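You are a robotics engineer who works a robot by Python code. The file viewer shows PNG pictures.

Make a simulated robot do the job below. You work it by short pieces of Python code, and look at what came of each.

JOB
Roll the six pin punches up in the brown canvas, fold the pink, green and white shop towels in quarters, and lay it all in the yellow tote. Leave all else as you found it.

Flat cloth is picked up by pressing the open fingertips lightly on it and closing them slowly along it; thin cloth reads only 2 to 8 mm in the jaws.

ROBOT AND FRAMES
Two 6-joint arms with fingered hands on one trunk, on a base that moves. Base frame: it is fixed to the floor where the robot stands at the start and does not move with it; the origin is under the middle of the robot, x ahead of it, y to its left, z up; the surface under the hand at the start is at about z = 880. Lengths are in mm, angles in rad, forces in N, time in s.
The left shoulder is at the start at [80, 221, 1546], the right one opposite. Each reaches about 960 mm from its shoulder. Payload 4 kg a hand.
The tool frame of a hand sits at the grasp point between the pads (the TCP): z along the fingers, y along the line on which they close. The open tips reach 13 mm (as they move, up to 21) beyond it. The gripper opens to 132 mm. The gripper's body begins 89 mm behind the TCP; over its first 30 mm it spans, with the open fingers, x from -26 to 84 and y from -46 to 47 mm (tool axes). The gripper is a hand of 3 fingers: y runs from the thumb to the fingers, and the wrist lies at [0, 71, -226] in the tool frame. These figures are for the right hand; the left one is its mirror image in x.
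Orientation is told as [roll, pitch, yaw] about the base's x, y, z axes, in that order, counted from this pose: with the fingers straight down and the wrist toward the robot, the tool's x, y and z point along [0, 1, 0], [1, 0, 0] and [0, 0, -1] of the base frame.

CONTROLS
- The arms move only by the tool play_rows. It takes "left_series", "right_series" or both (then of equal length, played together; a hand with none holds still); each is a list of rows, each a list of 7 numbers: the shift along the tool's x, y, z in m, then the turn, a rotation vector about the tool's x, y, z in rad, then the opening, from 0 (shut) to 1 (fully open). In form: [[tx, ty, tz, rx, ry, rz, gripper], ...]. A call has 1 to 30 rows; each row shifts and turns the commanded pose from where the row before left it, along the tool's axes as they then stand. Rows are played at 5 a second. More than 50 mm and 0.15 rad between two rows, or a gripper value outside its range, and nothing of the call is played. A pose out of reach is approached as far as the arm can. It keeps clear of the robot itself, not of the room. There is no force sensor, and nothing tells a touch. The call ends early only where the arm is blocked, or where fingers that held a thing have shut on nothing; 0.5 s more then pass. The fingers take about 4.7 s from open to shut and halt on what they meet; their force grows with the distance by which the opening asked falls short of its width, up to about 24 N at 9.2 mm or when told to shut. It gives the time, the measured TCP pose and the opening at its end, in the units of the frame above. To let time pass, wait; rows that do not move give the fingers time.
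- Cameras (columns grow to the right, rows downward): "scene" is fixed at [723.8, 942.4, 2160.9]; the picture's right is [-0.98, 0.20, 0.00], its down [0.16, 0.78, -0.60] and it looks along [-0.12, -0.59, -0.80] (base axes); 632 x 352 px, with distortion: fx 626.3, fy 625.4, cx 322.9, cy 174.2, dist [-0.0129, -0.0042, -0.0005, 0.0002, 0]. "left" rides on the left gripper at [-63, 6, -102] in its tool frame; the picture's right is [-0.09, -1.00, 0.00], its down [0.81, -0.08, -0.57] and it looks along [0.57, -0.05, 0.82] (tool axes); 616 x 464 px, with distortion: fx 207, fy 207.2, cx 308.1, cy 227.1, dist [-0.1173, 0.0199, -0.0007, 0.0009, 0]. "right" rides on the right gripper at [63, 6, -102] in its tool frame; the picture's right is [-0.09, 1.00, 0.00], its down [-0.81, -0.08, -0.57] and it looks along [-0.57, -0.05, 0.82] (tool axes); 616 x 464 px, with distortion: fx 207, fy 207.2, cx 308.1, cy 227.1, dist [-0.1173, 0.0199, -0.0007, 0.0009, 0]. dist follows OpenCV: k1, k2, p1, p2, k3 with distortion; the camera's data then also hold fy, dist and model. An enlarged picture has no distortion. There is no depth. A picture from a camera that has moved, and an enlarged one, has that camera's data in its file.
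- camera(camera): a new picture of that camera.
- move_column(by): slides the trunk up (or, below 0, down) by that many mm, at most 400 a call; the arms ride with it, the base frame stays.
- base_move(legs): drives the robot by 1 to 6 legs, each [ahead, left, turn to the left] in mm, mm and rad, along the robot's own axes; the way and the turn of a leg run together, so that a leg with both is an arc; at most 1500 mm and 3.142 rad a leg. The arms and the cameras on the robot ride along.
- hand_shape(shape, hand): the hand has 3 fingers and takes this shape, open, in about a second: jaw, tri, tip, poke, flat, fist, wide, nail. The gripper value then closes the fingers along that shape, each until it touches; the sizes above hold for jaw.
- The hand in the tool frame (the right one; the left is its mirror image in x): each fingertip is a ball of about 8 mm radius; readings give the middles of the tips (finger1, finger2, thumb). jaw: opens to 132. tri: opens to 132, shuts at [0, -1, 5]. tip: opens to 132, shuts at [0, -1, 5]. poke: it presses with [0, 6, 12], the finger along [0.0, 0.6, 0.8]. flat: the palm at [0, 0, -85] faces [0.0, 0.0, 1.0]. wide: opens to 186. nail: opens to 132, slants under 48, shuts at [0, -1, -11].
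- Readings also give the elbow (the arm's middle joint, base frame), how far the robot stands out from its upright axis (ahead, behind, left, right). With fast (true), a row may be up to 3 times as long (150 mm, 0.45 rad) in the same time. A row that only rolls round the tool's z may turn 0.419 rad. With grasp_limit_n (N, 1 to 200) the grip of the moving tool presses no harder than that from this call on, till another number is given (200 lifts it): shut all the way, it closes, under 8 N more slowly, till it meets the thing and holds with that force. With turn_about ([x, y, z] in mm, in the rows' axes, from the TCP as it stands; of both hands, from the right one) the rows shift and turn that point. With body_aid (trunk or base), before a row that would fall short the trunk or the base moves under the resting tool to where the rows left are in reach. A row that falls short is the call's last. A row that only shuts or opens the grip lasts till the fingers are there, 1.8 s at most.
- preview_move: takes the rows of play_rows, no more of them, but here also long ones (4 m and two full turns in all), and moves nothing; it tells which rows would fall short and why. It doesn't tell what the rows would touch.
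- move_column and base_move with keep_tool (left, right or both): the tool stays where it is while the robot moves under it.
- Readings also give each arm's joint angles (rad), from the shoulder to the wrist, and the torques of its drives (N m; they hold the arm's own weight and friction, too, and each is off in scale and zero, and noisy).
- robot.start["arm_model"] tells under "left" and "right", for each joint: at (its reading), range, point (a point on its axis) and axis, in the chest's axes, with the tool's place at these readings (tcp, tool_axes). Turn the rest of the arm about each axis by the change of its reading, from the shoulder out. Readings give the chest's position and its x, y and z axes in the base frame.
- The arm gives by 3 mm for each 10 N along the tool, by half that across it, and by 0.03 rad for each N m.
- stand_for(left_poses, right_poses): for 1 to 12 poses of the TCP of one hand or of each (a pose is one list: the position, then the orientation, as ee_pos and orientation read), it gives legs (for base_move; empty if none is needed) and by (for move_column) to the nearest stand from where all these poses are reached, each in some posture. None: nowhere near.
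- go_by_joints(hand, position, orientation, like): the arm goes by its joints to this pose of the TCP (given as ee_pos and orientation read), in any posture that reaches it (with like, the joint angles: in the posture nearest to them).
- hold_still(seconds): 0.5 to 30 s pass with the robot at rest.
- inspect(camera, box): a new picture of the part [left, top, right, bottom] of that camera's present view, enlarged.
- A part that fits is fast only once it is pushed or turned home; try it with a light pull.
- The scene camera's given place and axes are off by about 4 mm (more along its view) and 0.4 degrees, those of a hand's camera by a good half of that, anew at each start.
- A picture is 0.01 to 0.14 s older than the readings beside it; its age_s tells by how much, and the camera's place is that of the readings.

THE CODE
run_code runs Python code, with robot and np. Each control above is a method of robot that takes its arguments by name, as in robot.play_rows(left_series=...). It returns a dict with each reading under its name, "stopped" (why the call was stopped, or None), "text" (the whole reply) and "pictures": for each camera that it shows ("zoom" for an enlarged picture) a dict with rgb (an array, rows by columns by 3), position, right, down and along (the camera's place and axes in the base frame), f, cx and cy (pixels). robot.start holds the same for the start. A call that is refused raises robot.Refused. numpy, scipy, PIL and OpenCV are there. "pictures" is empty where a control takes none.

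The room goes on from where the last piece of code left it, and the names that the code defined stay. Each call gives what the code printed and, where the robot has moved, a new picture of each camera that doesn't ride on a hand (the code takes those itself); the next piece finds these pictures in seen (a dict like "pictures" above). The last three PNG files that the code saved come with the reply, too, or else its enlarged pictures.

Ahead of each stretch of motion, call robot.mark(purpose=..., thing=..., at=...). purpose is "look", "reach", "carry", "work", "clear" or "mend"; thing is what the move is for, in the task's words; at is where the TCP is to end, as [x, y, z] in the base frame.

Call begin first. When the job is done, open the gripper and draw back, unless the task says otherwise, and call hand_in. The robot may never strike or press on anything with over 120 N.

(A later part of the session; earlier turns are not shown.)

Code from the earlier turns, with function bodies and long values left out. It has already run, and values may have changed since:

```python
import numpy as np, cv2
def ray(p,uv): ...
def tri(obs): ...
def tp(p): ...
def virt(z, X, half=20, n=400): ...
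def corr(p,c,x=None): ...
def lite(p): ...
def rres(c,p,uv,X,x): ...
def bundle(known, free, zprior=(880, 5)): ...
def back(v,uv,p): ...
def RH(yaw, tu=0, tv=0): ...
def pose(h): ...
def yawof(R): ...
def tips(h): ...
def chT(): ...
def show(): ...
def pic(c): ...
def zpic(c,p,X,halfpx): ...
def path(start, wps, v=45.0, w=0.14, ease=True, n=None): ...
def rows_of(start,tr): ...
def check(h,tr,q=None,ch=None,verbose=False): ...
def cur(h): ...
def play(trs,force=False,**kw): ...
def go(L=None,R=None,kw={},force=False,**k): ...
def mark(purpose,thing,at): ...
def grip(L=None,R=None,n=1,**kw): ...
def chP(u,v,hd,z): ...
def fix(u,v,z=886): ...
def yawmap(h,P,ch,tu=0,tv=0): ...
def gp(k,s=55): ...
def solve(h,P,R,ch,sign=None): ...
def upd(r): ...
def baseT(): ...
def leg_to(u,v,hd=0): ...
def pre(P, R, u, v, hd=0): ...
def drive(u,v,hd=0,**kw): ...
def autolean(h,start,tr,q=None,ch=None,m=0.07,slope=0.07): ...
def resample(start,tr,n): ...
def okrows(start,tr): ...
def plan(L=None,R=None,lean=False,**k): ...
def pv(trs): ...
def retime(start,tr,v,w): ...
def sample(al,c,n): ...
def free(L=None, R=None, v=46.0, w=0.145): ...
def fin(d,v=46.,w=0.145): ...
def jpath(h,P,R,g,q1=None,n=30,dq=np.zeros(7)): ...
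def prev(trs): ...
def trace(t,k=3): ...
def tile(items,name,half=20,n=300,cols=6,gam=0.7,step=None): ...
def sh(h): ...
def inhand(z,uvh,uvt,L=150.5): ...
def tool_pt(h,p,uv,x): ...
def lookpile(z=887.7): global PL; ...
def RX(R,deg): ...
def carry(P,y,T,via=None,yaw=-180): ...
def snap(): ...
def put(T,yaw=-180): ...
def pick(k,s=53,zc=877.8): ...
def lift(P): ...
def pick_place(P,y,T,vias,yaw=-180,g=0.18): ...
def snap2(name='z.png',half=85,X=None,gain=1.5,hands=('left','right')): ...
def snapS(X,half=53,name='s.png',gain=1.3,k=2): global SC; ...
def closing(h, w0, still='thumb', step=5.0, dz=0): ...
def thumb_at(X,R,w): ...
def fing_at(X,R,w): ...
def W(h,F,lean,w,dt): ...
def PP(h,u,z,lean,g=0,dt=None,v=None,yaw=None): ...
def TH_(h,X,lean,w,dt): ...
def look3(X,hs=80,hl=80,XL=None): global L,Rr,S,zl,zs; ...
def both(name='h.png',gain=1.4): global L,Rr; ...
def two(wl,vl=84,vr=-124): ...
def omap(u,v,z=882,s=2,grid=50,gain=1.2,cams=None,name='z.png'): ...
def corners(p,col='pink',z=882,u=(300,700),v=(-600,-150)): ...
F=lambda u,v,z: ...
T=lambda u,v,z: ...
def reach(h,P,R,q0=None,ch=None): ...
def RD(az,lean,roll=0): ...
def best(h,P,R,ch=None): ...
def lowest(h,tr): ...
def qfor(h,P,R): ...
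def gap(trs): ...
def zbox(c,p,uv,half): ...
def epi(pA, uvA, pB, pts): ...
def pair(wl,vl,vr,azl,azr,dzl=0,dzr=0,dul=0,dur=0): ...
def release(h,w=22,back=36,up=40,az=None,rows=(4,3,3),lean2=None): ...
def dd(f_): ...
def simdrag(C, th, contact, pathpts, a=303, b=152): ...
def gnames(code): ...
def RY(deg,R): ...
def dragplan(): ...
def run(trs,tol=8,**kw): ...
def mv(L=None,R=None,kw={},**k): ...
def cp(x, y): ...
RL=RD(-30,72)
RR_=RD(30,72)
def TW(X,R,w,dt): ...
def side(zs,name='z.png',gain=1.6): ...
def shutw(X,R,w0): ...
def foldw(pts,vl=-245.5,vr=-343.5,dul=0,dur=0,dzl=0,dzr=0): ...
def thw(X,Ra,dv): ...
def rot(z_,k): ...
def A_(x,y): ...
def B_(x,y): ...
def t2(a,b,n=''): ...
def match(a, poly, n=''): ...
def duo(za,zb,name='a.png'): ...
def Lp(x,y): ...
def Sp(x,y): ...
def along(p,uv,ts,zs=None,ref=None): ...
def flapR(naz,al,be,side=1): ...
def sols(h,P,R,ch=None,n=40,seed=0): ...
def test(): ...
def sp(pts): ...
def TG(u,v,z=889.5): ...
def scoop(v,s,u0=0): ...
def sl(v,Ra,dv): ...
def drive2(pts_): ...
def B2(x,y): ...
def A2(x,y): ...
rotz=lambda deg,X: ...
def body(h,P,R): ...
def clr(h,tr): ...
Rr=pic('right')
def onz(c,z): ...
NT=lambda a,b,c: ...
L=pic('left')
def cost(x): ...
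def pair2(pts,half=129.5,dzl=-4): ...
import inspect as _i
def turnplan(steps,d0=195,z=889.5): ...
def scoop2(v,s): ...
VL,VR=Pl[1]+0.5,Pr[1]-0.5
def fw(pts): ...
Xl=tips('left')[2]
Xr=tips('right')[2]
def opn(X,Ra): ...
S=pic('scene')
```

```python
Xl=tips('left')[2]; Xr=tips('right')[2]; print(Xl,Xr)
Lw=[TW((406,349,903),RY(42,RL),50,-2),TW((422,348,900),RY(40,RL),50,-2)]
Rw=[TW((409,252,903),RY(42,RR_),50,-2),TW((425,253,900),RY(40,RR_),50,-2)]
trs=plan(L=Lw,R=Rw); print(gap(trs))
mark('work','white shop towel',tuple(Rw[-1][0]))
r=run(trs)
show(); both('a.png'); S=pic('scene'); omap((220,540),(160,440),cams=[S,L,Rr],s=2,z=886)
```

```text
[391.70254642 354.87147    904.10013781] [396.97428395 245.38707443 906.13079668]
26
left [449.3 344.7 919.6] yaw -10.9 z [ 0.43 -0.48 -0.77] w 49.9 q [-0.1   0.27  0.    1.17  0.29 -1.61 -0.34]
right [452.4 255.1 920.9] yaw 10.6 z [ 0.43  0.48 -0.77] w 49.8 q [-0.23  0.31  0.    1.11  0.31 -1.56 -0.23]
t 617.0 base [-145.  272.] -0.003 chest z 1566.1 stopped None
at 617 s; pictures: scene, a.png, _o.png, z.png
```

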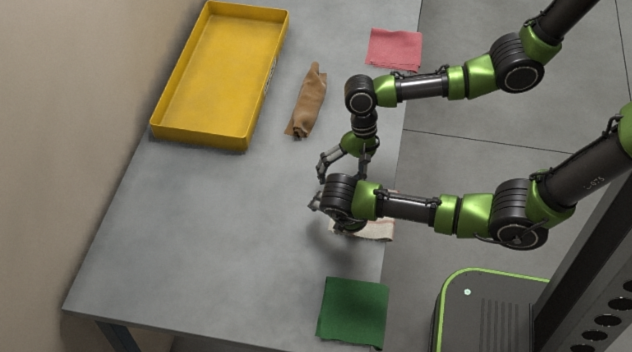

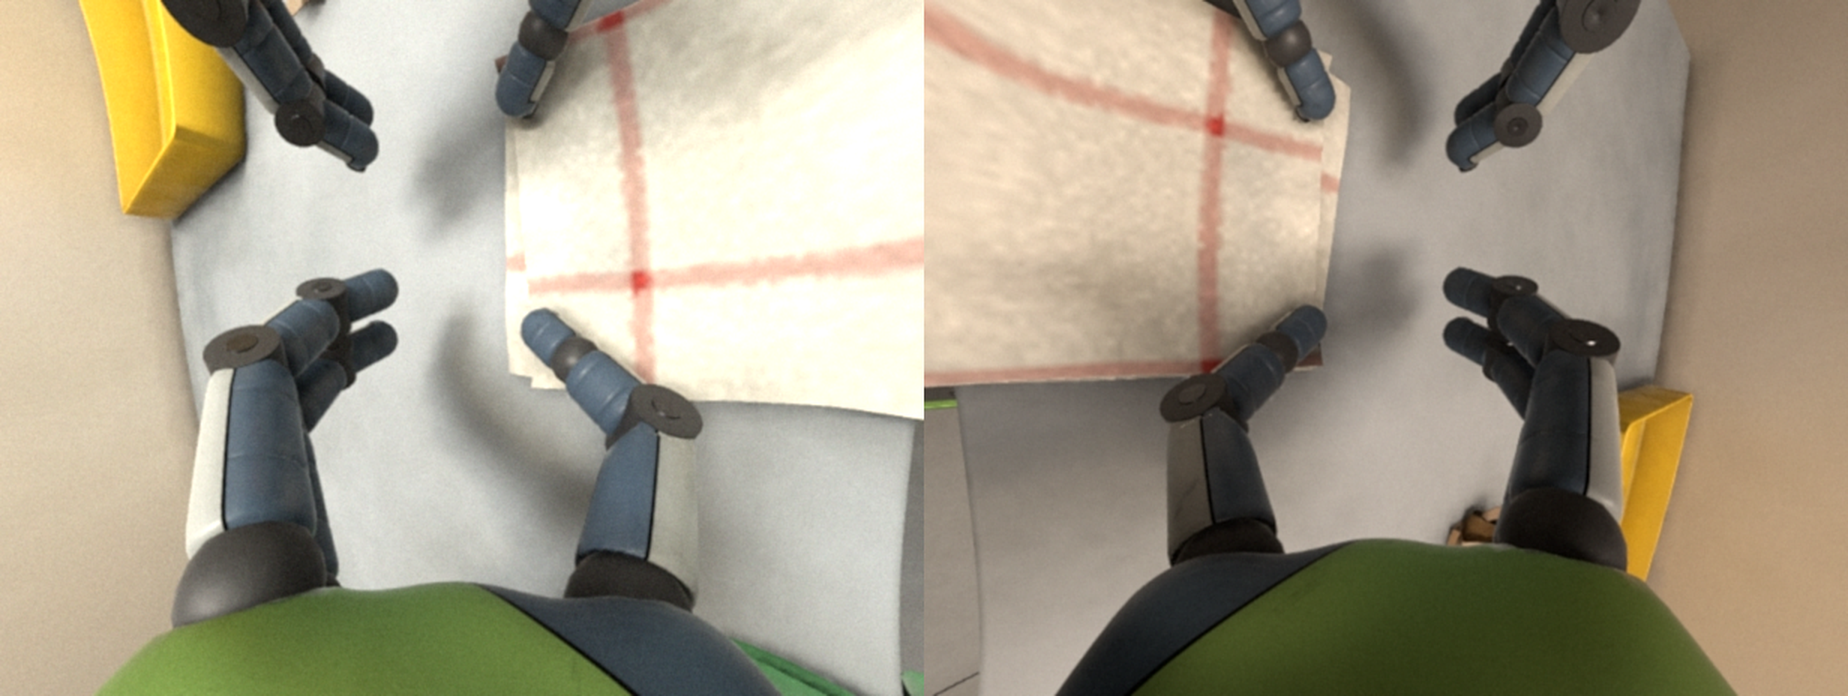

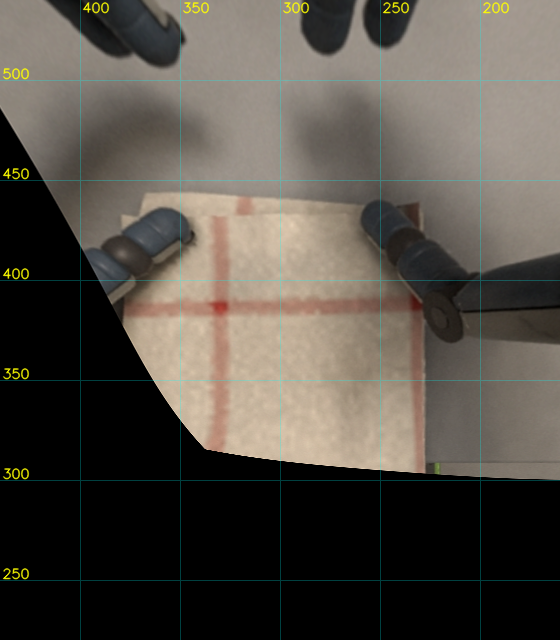

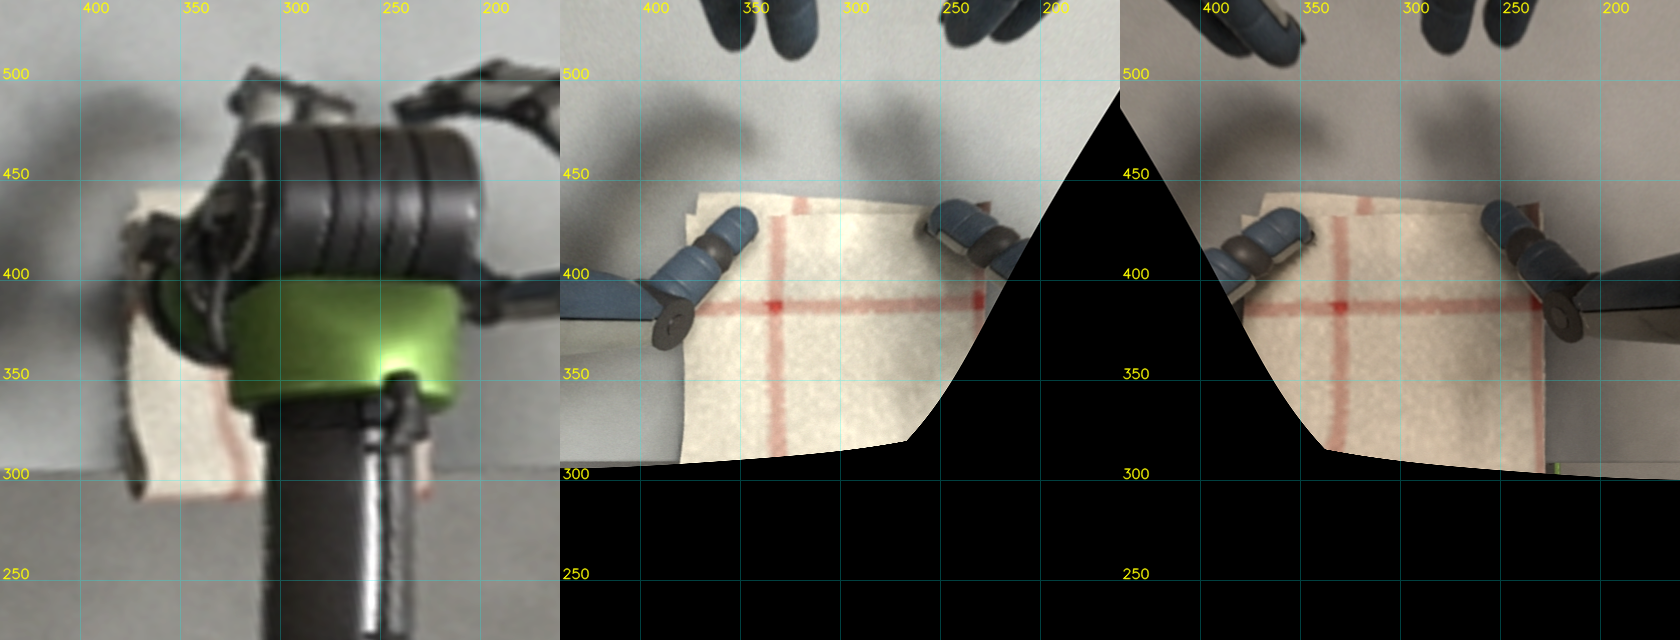

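```python
def slide(v,Ra,u0,du,z=893.5): return [TW((u0+25,v,908),RY(40,Ra),50,-2),TW((u0,v,902),RY(40,Ra),50,-2),TW((u0,v,z),RY(40,Ra),50,-2),TW((u0-du,v,z),RY(40,Ra),50,-3)]
Lw=slide(349,RL,365,19); Rw=slide(255,RR_,366,19)
Lw+=[TW((342,351,914),RY(36,RL),50,-2),TW((258,372,912),RY(10,RL),50,-4),TW((240,381,842),RL,52,-4)]
Rw+=[TW((343,253,914),RY(36,RR_),50,-2),TW((258,232,912),RY(10,RR_),50,-4),TW((240,223,842),RR_,52,-4)]
trs=plan(L=Lw[:4],R=Rw[:4]); print(gap(trs))
mark('work','white shop towel',tuple(Rw[3][0]))
r=run(trs)
S=pic('scene'); both('a.png'); omap((220,540),(160,440),cams=[S,L,Rr],s=2,z=886)
```

```text
25
at 620 s; pictures: scene, a.png, _o.png, z.png
```

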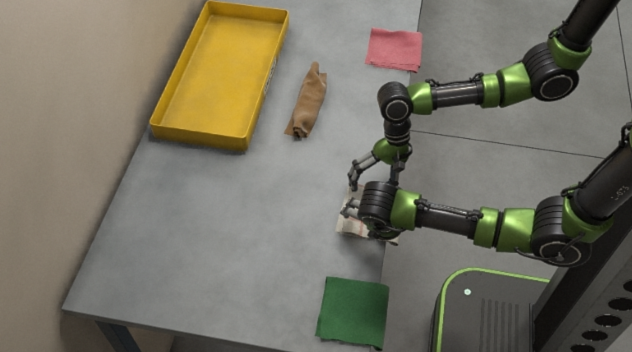

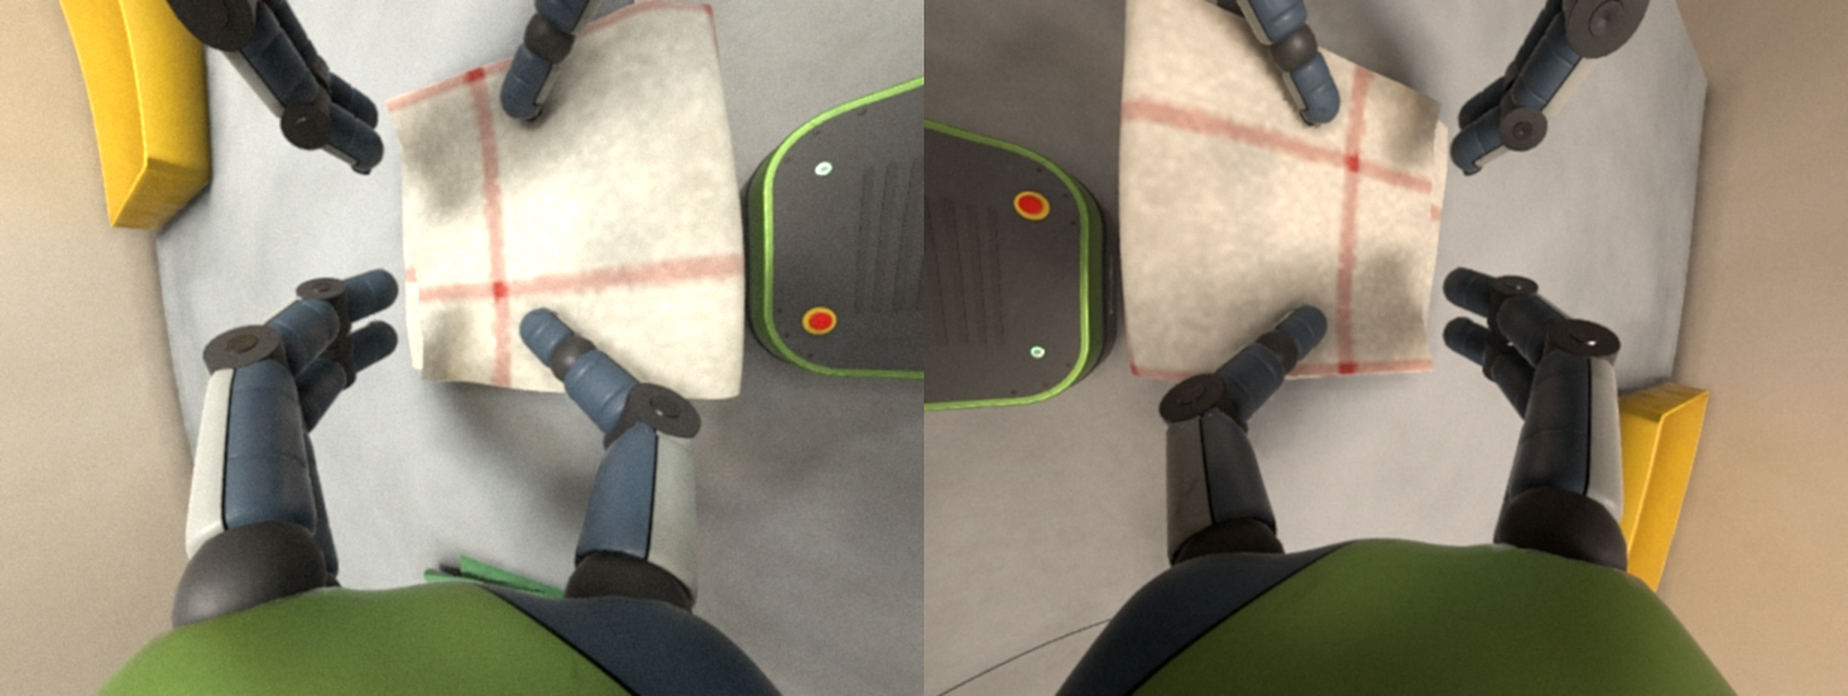

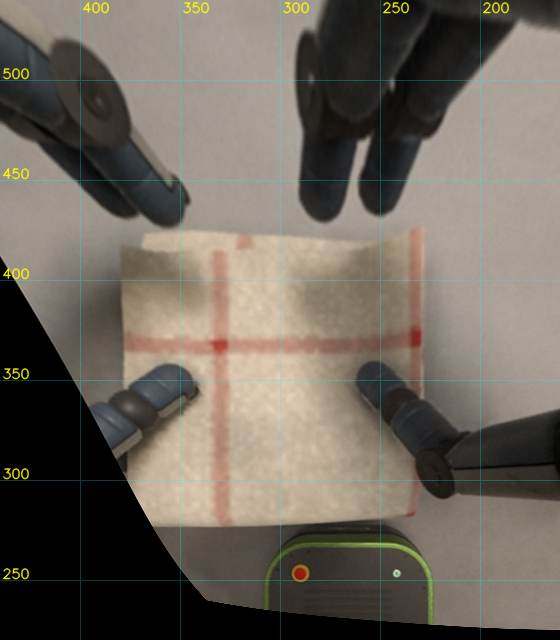

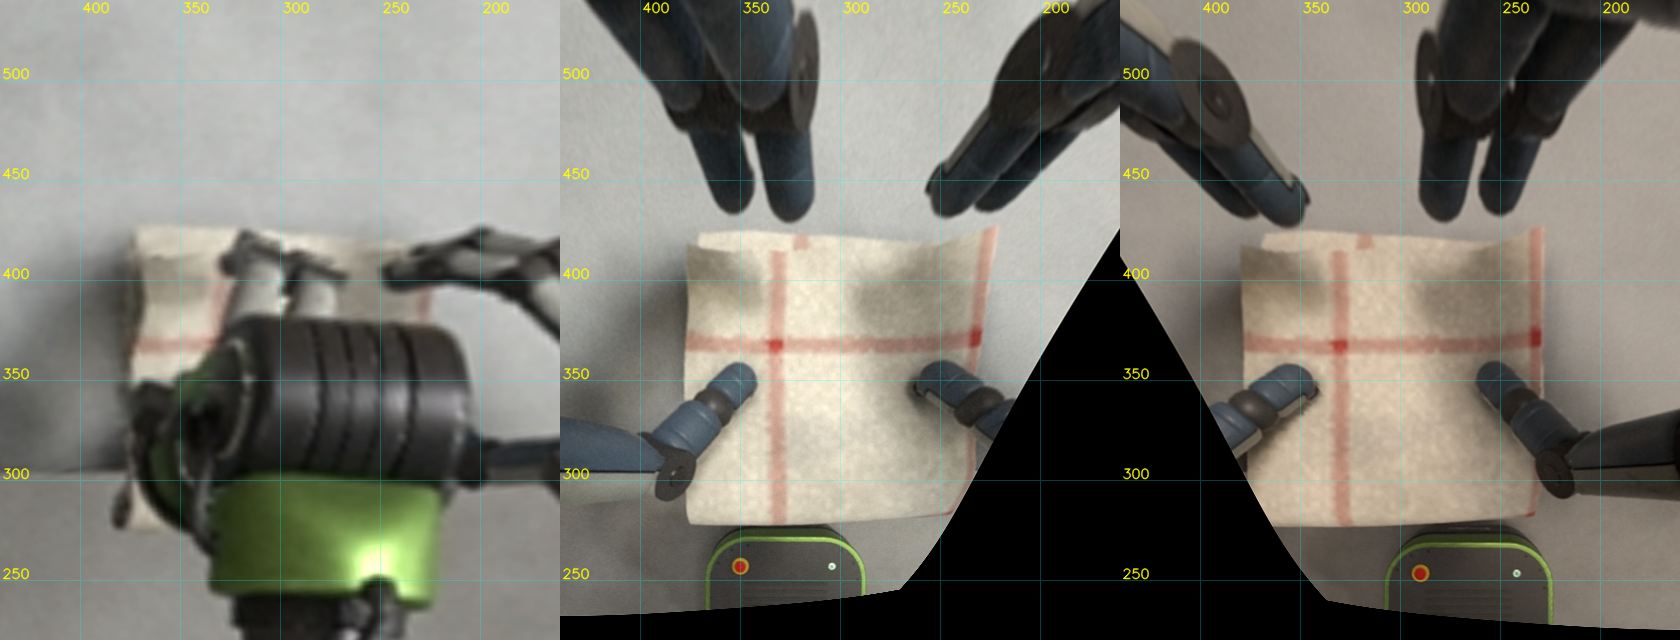

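```python
trs=plan(L=Lw[4:],R=Rw[4:]); print(gap(trs),clr('left',trs['left'][1:]),clr('right',trs['right'][1:]))
mark('reach','white shop towel',tuple(Rw[-1][0]))
r=run(trs)
show(); both('a.png'); snapS((340,300,882),110)
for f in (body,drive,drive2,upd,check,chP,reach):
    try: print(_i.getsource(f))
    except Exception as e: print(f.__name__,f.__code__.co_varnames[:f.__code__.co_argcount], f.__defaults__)
```

```text
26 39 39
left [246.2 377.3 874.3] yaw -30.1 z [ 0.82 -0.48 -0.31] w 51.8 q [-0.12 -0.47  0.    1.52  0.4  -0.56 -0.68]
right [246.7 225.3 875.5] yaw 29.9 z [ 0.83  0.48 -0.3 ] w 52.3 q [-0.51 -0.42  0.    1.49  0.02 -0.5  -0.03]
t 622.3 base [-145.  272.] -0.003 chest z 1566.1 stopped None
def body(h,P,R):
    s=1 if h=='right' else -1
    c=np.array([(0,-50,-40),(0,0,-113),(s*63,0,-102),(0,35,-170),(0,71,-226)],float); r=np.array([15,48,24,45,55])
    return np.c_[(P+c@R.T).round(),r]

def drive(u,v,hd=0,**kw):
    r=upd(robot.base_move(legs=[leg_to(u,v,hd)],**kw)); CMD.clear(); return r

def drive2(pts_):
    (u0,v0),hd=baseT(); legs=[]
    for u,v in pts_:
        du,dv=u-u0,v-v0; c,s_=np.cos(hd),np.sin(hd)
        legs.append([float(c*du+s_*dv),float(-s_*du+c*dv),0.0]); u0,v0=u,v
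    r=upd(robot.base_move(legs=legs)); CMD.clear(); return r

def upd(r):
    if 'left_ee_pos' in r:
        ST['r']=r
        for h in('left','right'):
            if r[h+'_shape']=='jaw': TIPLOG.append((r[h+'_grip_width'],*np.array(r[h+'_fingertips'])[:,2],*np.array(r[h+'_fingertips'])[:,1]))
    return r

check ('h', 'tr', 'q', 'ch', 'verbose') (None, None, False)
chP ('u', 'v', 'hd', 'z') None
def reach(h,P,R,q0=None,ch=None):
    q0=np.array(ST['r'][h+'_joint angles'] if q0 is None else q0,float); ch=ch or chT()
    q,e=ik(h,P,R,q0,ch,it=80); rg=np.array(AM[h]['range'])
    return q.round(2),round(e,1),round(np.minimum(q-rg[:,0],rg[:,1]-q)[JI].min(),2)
at 622 s; pictures: scene, a.png, s.png
```

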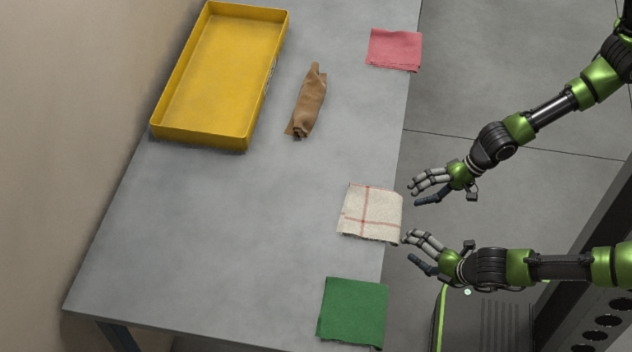

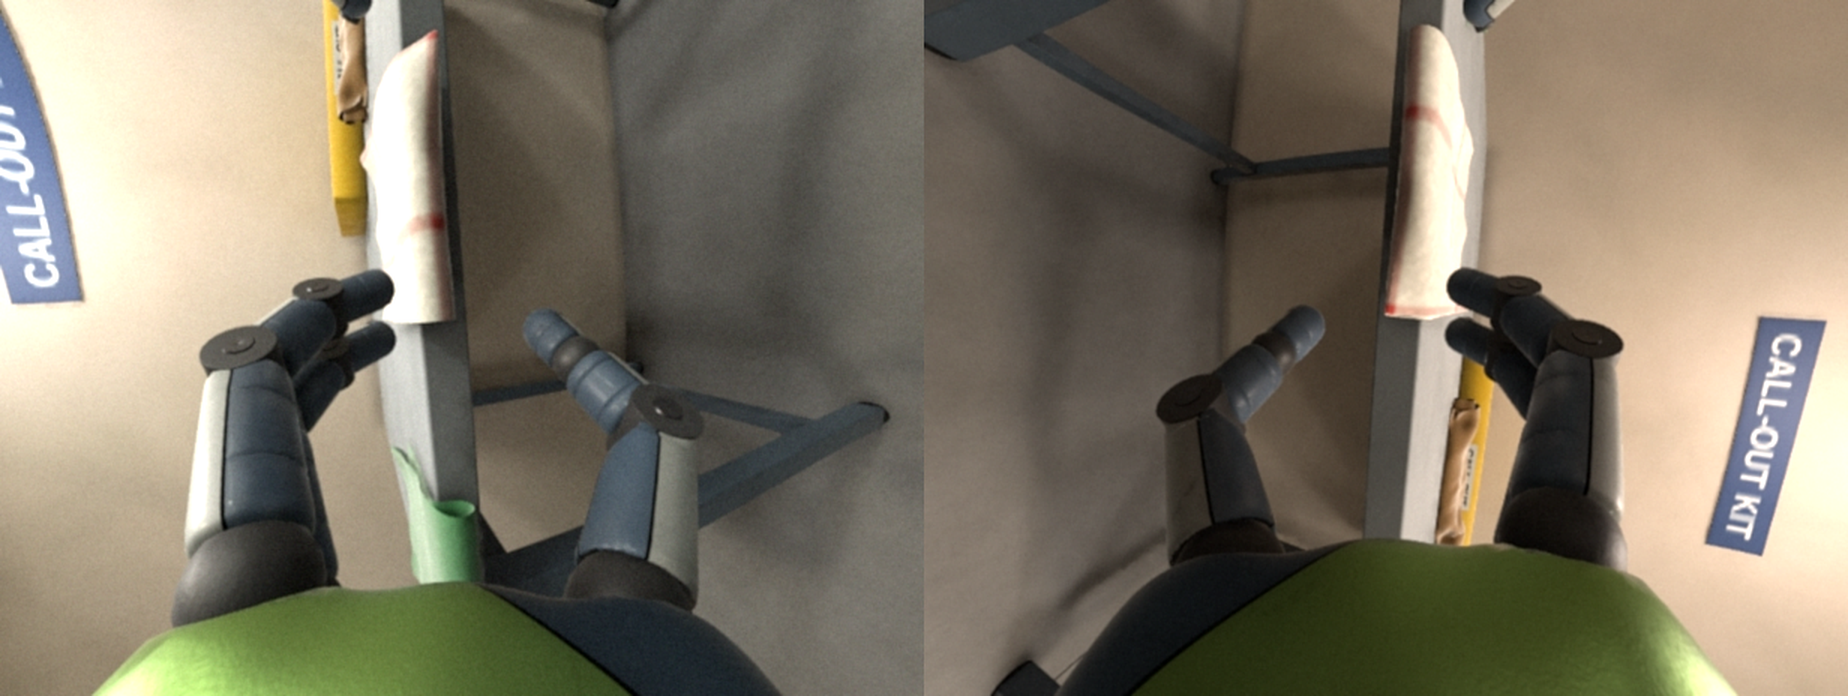

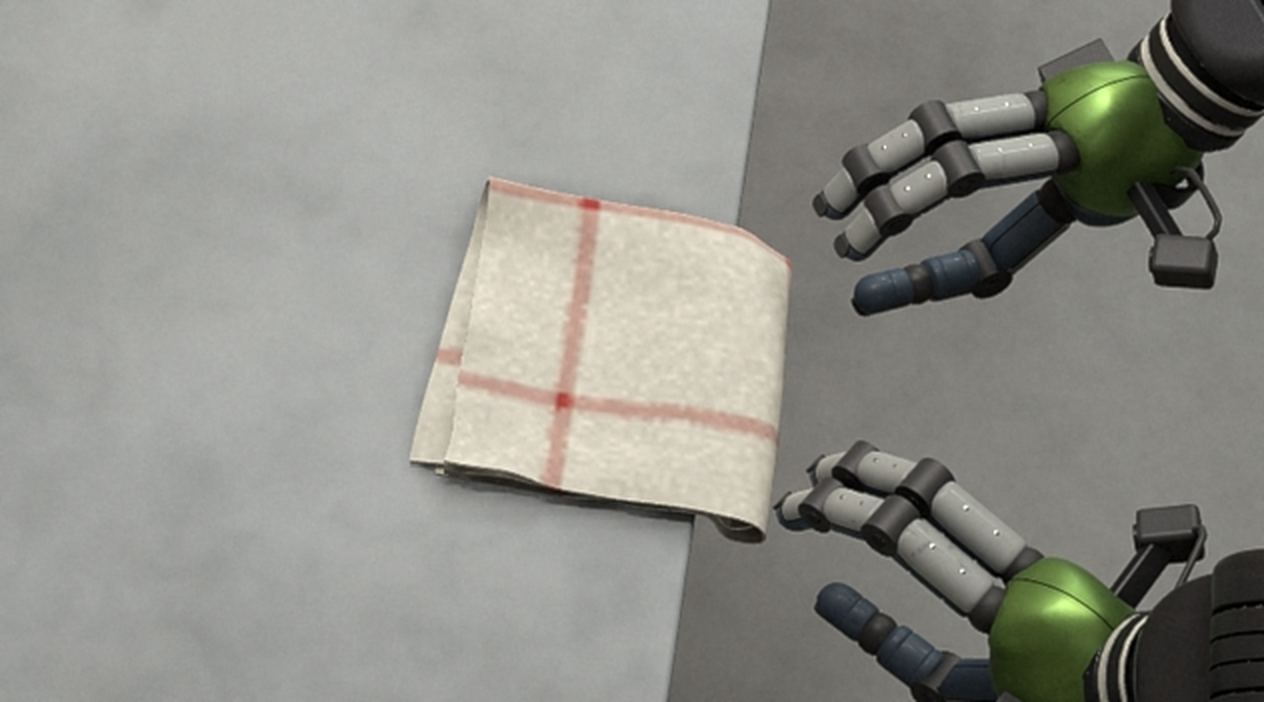

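```python
P,R,g=cur('left')
for w_,px,pf in ((0,(602,390),(318,338)),(30,(643,400),(263,343)),(50,(660,408),(243,346)),(84,(685,420),(207,355))):
    out=[]
    for q,x0 in ((px,-10),(pf,-22)):
        d=R.T@ray(L,(q[0]/1.5,q[1]/1.5))[0]; o=R.T@(np.array(L['position'])-P); t=(x0-o[0])/d[0]; out.append((o+t*d).round())
    print(w_,out)
print('fold corners',tri([cp(452,320),cp(1412,30)]),tri([cp(437,31),cp(1386,315)]))
snapS((830,-80,900),330)
```

```text
0 [array([-10., -41., -41.]), array([-22.,  31., -43.])]
30 [array([-10., -52., -44.]), array([-22.,  42., -47.])]
50 [array([-10., -56., -47.]), array([-22.,  46., -49.])]
84 [array([-10., -61., -51.]), array([-22.,  52., -53.])]
fold corners (array([278.45422934, 376.58447642, 867.08157028]), [np.float64(0.8643901062859775), np.float64(0.8643901062855346)]) (array([283.33627035, 226.84850019, 862.34446432]), [np.float64(1.164697310592946), np.float64(1.1646973105927634)])
Traceback (most recent call last):
  File "code267", line 8, in <module>
    snapS((830,-80,900),330)
    ~~~~~^^^^^^^^^^^^^^^^^^^
  File "code49", line 9, in snapS
    SC=pic('scene'); z=zpic('scene',SC,X,half); save(z,name,k,gain); return z
                       ~~~~^^^^^^^^^^^^^^^^^^^
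  File "code5", line 6, in zoomP
    return zoom(c,[b[0]+dx,b[1]+dy,b[2]+dx,b[3]+dy])
Refused: 660 is not a number from 0 to 632
at 622 s; pictures: none, as the robot has not moved
```

```python
def hsph(h,P,R,g):
    s=1 if h=='right' else -1; w=g*132
    k=np.interp(w,[0,30,50,84,132],[41,52,56,61,70]); kz=np.interp(w,[0,30,50,84,132],[41,44,47,51,56])
    T=[(0,-(w/2+8.7),4.2),(0,-k,-kz),(0,-25,-95)]; C=[];r=[]
    for a,b,ra,rb in ((T[0],T[1],8.5,13),(T[1],T[2],13,14)):
        for t in np.linspace(0,1,5): C.append(np.array(a)*(1-t)+np.array(b)*t); r.append(ra*(1-t)+rb*t)
    for x in (-12,12):
        F=[(x,w/2+8,5),(x*1.2,k-10,-kz-2),(x*1.2,20,-98)]
        for a,b,ra,rb in ((F[0],F[1],8.5,14),(F[1],F[2],14,14)):
            for t in np.linspace(0,1,5): C.append(np.array(a)*(1-t)+np.array(b)*t); r.append(ra*(1-t)+rb*t)
    C+=[(0,0,-118),(s*68,4,-104),(0,35,-170),(0,71,-226)]; r+=[47,24,45,58]
    return P+np.array(C,float)@R.T,np.array(r)
TOTE=dict(u0=701,u1=953,v0=-338,v1=176,zf=883,zr=940,t=6)
def tclr(h,tr,detail=False):
    T=TOTE; t=T['t']
    boxes={'near':((T['u0']-t,T['v0']-t,880),(T['u0'],T['v1']+t,T['zr'])),'far':((T['u1'],T['v0']-t,880),(T['u1']+t,T['v1']+t,T['zr'])),'left':((T['u0'],T['v1'],880),(T['u1'],T['v1']+t,T['zr'])),'right':((T['u0'],T['v0']-t,880),(T['u1'],T['v0'],T['zr'])),'floor':((T['u0'],T['v0'],870),(T['u1'],T['v1'],T['zf'])),'wall':((990,-2000,0),(1100,2000,3000))}
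    out={}
    for n,(a,b) in boxes.items():
        m=1e9
        for P,R,g in tr:
            C,r=hsph(h,np.array(P,float),R,g); d=np.linalg.norm(np.maximum(np.maximum(np.array(a)-C,C-np.array(b)),0),axis=1)-r; m=min(m,d.min())
        out[n]=round(m)
    return out
VC=30; HS=53.5
lay=[(925,1100,26),(925,1040,26),(922,1014,26),(897,1002,27),(872,977,30),(842,947,33),(815,920,36),(800,904,36)]
ch=chP(150,VC,0,1566)
for h,s,Ra in (('left',1,RL),('right',-1,RR_)):
    q=None; tr=[]
    for u,z,th in lay:
        P_=np.array([u,VC+s*HS,z]); R_=RY(th,Ra); tr.append((P_,R_,0))
        q,e,m=reach(h,P_,R_,q0=q if q is not None else [0,0.5,0,0.8,0.2,-1.2,-0.2],ch=ch); print(h,u,z,q,e,m)
    X=P_+R_@[0,-8.7,4.2]; print('ball',X.round(1))
    rel=[TW(X+[-1,0,0],RY(36,Ra),22,1),TW(X+[-24,s*12,2],RY(42,Ra),30,1),TW(X+[-26,s*14,50],RY(40,Ra),40,1)]
    print(tclr(h,tr),tclr(h,[x[:3] for x in rel]))
    for x in rel: print(reach(h,x[0],x[1],q0=q,ch=ch))
```

```text
left 925 1100 [-0.11  0.68  0.    0.99  0.26 -1.6  -0.33] 0.0 0.41
left 925 1040 [-0.11  0.71  0.    0.77  0.27 -1.41 -0.38] 0.0 0.6
left 922 1014 [-0.11  0.73  0.    0.66  0.27 -1.32 -0.4 ] 0.0 0.62
left 897 1002 [-0.12  0.63  0.    0.8   0.27 -1.38 -0.38] 0.0 0.63
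left 872 977 [-0.12  0.59  0.    0.81  0.27 -1.4  -0.38] 0.0 0.61
left 842 947 [-0.13  0.54  0.    0.81  0.28 -1.4  -0.37] 0.0 0.61
left 815 920 [-0.13  0.51  0.    0.79  0.29 -1.4  -0.37] 0.0 0.61
left 800 904 [-0.13  0.47  0.    0.8   0.29 -1.37 -0.37] 0.0 0.63
ball [795.3  82.8 895.6]
{'near': 19, 'far': 65, 'left': 15, 'right': 392, 'floor': 4, 'wall': 43} {'near': 14, 'far': 115, 'left': 22, 'right': 392, 'floor': 4, 'wall': 152}
(array([-0.13,  0.5 ,  0.  ,  0.78,  0.29, -1.38, -0.37]), np.float64(0.0), np.float64(0.63))
(array([-0.11,  0.49,  0.  ,  0.81,  0.29, -1.51, -0.36]), np.float64(0.0), np.float64(0.5))
(array([-0.11,  0.42,  0.  ,  1.09,  0.29, -1.67, -0.31]), np.float64(0.0), np.float64(0.34))
right 925 1100 [-0.12  0.69  0.    0.99  0.26 -1.6  -0.33] 0.0 0.41
right 925 1040 [-0.12  0.71  0.    0.76  0.27 -1.4  -0.38] 0.0 0.6
right 922 1014 [-0.12  0.73  0.    0.64  0.27 -1.31 -0.4 ] 0.0 0.61
right 897 1002 [-0.12  0.64  0.    0.79  0.27 -1.37 -0.38] 0.0 0.63
right 872 977 [-0.13  0.6   0.    0.79  0.27 -1.39 -0.38] 0.0 0.62
right 842 947 [-0.13  0.55  0.    0.8   0.28 -1.4  -0.37] 0.0 0.61
right 815 920 [-0.14  0.52  0.    0.78  0.29 -1.4  -0.37] 0.0 0.61
right 800 904 [-0.14  0.48  0.    0.79  0.29 -1.37 -0.37] 0.0 0.64
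ball [795.3 -22.8 895.6]
{'near': 19, 'far': 65, 'left': 176, 'right': 216, 'floor': 4, 'wall': 43} {'near': 14, 'far': 115, 'left': 174, 'right': 210, 'floor': 4, 'wall': 152}
(array([-0.14,  0.5 ,  0.  ,  0.77,  0.29, -1.38, -0.37]), np.float64(0.0), np.float64(0.63))
(array([-0.12,  0.5 ,  0.  ,  0.8 ,  0.29, -1.51, -0.36]), np.float64(0.0), np.float64(0.5))
(array([-0.12,  0.42,  0.  ,  1.08,  0.29, -1.66, -0.31]), np.float64(0.0), np.float64(0.34))
at 622 s; pictures: none, as the robot has not moved
```

```python
def scoop3(v,s,z0=842):
    return [TW((278,v+s*7,z0-2),RD(-s*30,80),56,-2),TW((294.5,v,z0+4),RD(-s*30,84),56,-2),TW((292,v,857),RD(-s*30,80),48,-1.5),TW((289,v,872),RD(-s*30,72),36,-2.5)]
vl,vr=355.5,248.5
trs=plan(L=scoop3(vl,1),R=scoop3(vr,-1)); print(gap(trs),len(trs['left']))
mark('reach','white shop towel',tuple(trs['right'][-1][0]))
r=run(trs)
show(); both('a.png'); snapS((320,300,870),90)
```

```text
40 8
left [293.3 353.5 896.9] yaw -30.2 z [ 0.82 -0.48 -0.31] w 35.5 q [-0.21 -0.39  0.    1.55  0.28 -0.64 -0.49]
right [293.7 249.4 897.8] yaw 30.5 z [ 0.82  0.47 -0.31] w 33.9 q [-0.5  -0.33  0.    1.52  0.02 -0.62 -0.04]
t 624.4 base [-145.  272.] -0.003 chest z 1566.1 stopped None
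at 625 s; pictures: scene, a.png, s.png
```

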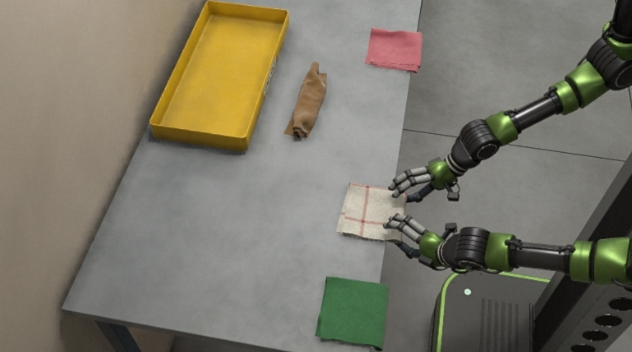

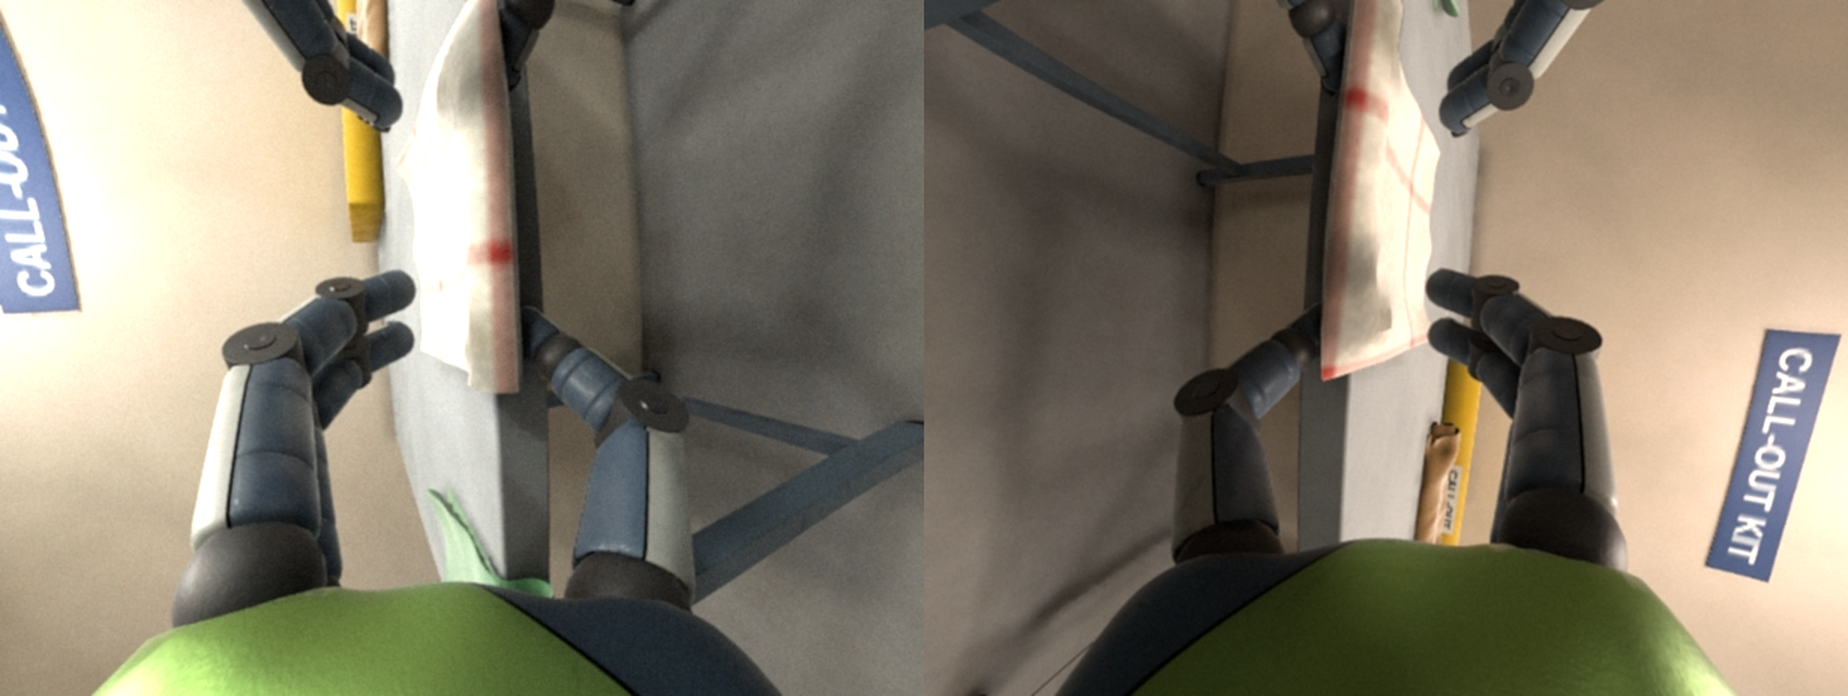

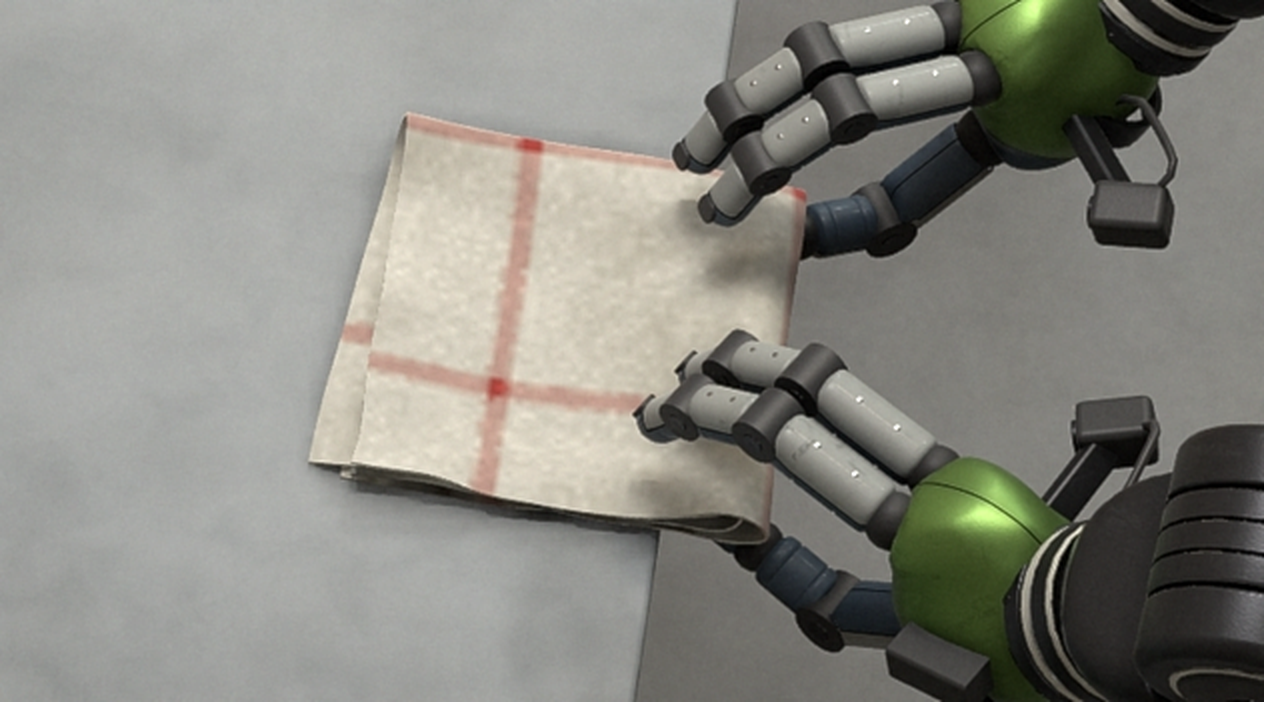

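```python
mark('reach','white shop towel',(289,248,888))
r=mv(L=shutw((289,vl,876.5),RL,36),R=shutw((289,vr,876.5),RR_,36))
show()
VL,VR=vl-0.3,vr+0.3
def fw2(pts,VL,VR):
    return dict(L=[((u,VL,z),RY(th,RL),0,dt) for u,z,th,dt in pts],R=[((u,VR,z),RY(th,RR_),0,dt) for u,z,th,dt in pts])
mark('carry','white shop towel',(400,VR,1075))
r=mv(**fw2([(291,915,6,-2),(300,965,16,-3),(330,1025,24,-3),(400,1075,26,-3)],VL,VR))
show(); both('a.png'); snapS((400,300,980),130)
```

```text
left [288.6 355.9 887.1] yaw -30.4 z [ 0.82 -0.48 -0.3 ] w 0.0 q [-0.21 -0.39  0.    1.51  0.3  -0.6  -0.52]
right [289.1 247.7 887.5] yaw 30.6 z [ 0.82  0.47 -0.31] w 0.0 q [-0.51 -0.33  0.    1.48  0.02 -0.59 -0.03]
t 626.7 base [-145.  272.] -0.003 chest z 1566.1 stopped None
left [ 402.6  355.4 1072.4] yaw -12.7 z [ 0.6  -0.48 -0.64] w 0.0 q [-0.1   0.    0.    1.91  0.28 -1.83 -0.27]
right [ 402.4  247.6 1074. ] yaw 13.2 z [ 0.61  0.47 -0.64] w 0.0 q [-0.27  0.03  0.    1.88  0.25 -1.78 -0.12]
t 630.4 base [-145.  272.] -0.003 chest z 1566.1 stopped None
at 631 s; pictures: scene, a.png, s.png
```

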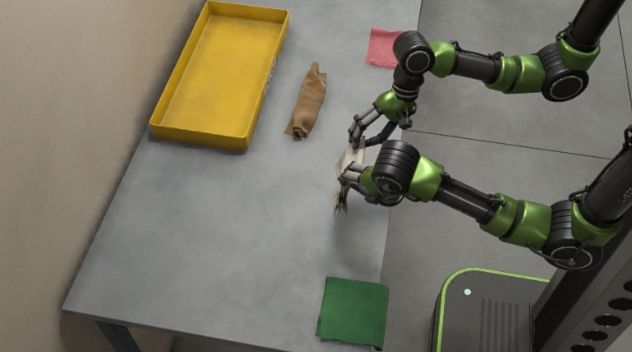

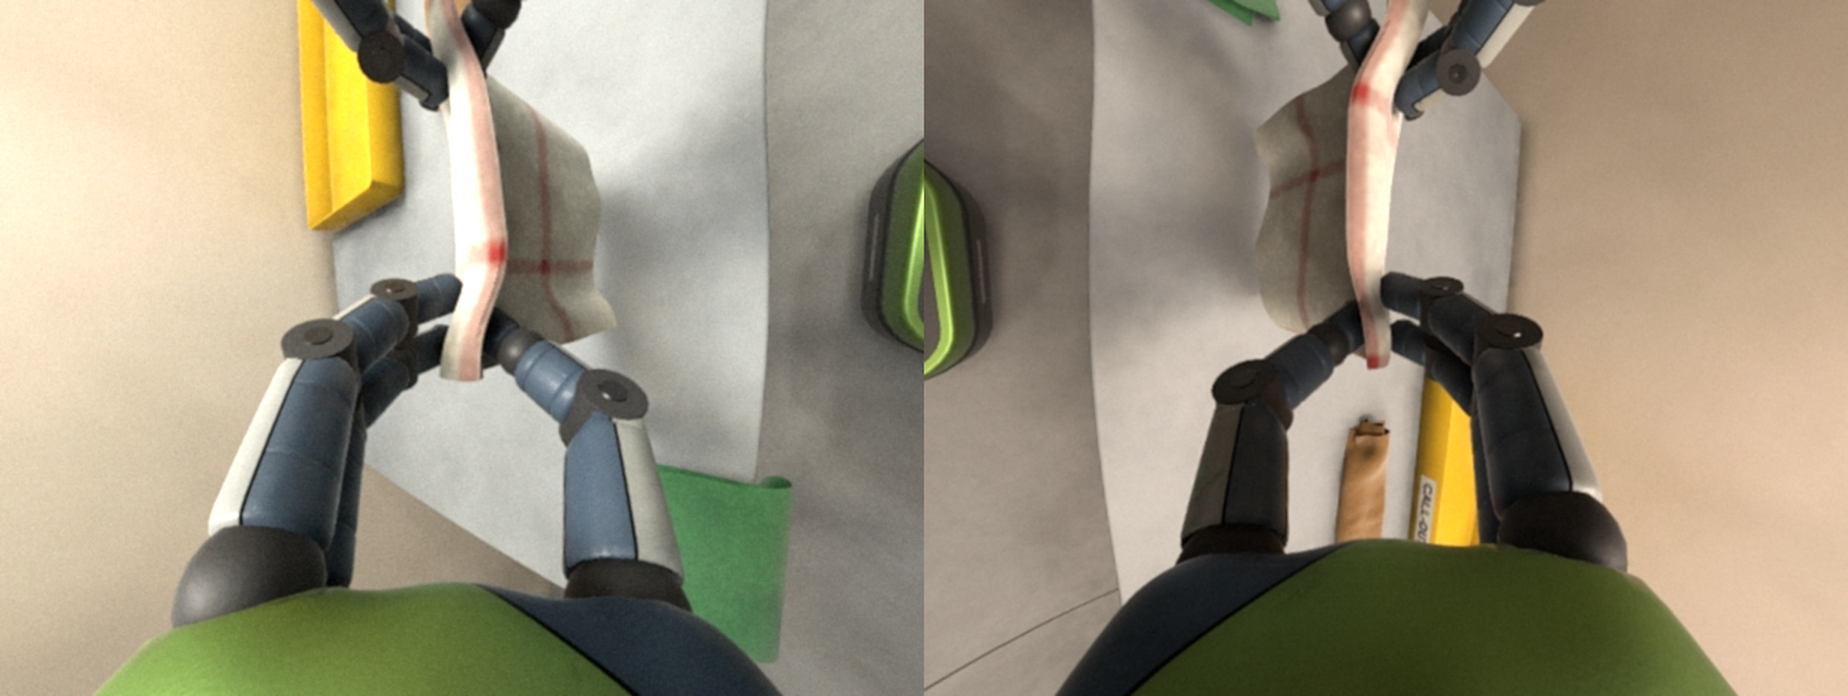

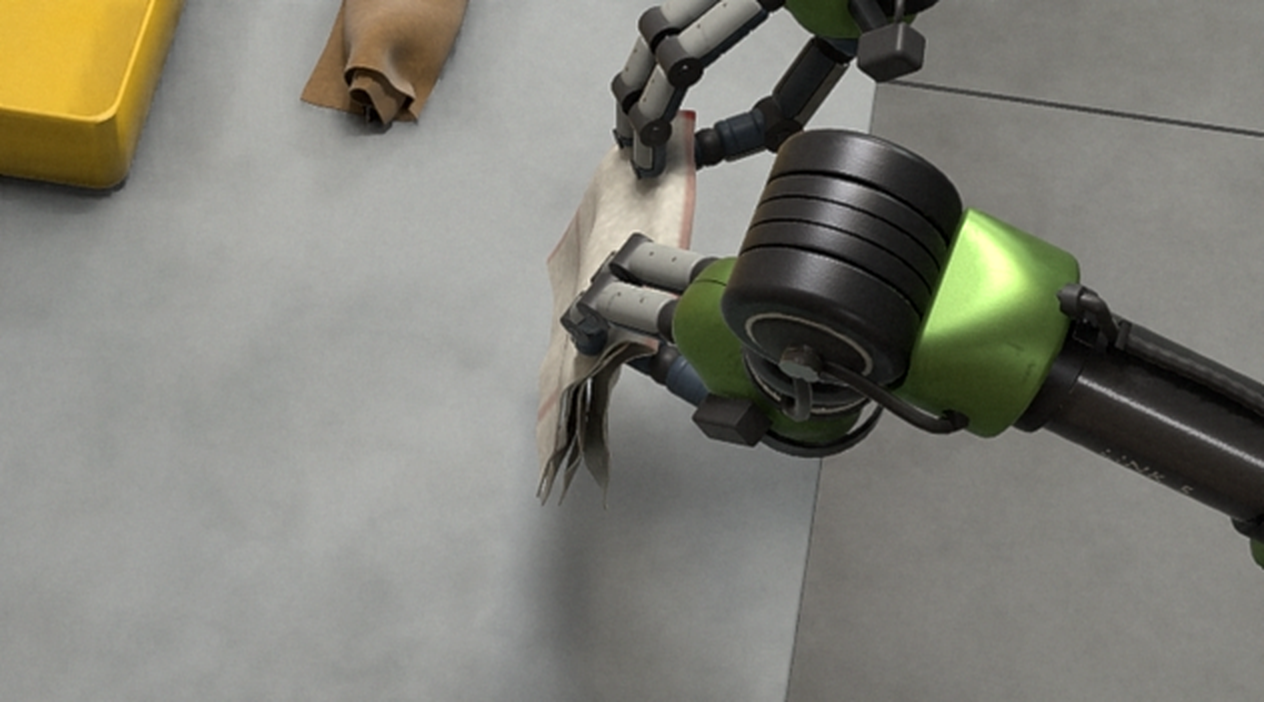

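```python
mark('carry','white shop towel',(905,-23,1105))
r=mv(**fw2([(480,1100,26,-3),(610,1108,26,-5)],VL,VR))
r=drive(150,0.5)
show(); both('a.png'); snapS((850,30,950),170)
```

```text
left [ 908.2   87.  1105.3] yaw -12.7 z [ 0.6  -0.48 -0.64] w 0.0 q [-0.06  0.58  0.    1.18  0.27 -1.7  -0.35]
right [ 907.5  -21.2 1107.2] yaw 13.2 z [ 0.61  0.47 -0.64] w 0.0 q [-0.18  0.61  0.    1.15  0.26 -1.66 -0.25]
t 636.9 base [153.   1.] -0.006 chest z 1566.1 stopped None
at 637 s; pictures: scene, a.png, s.png
```

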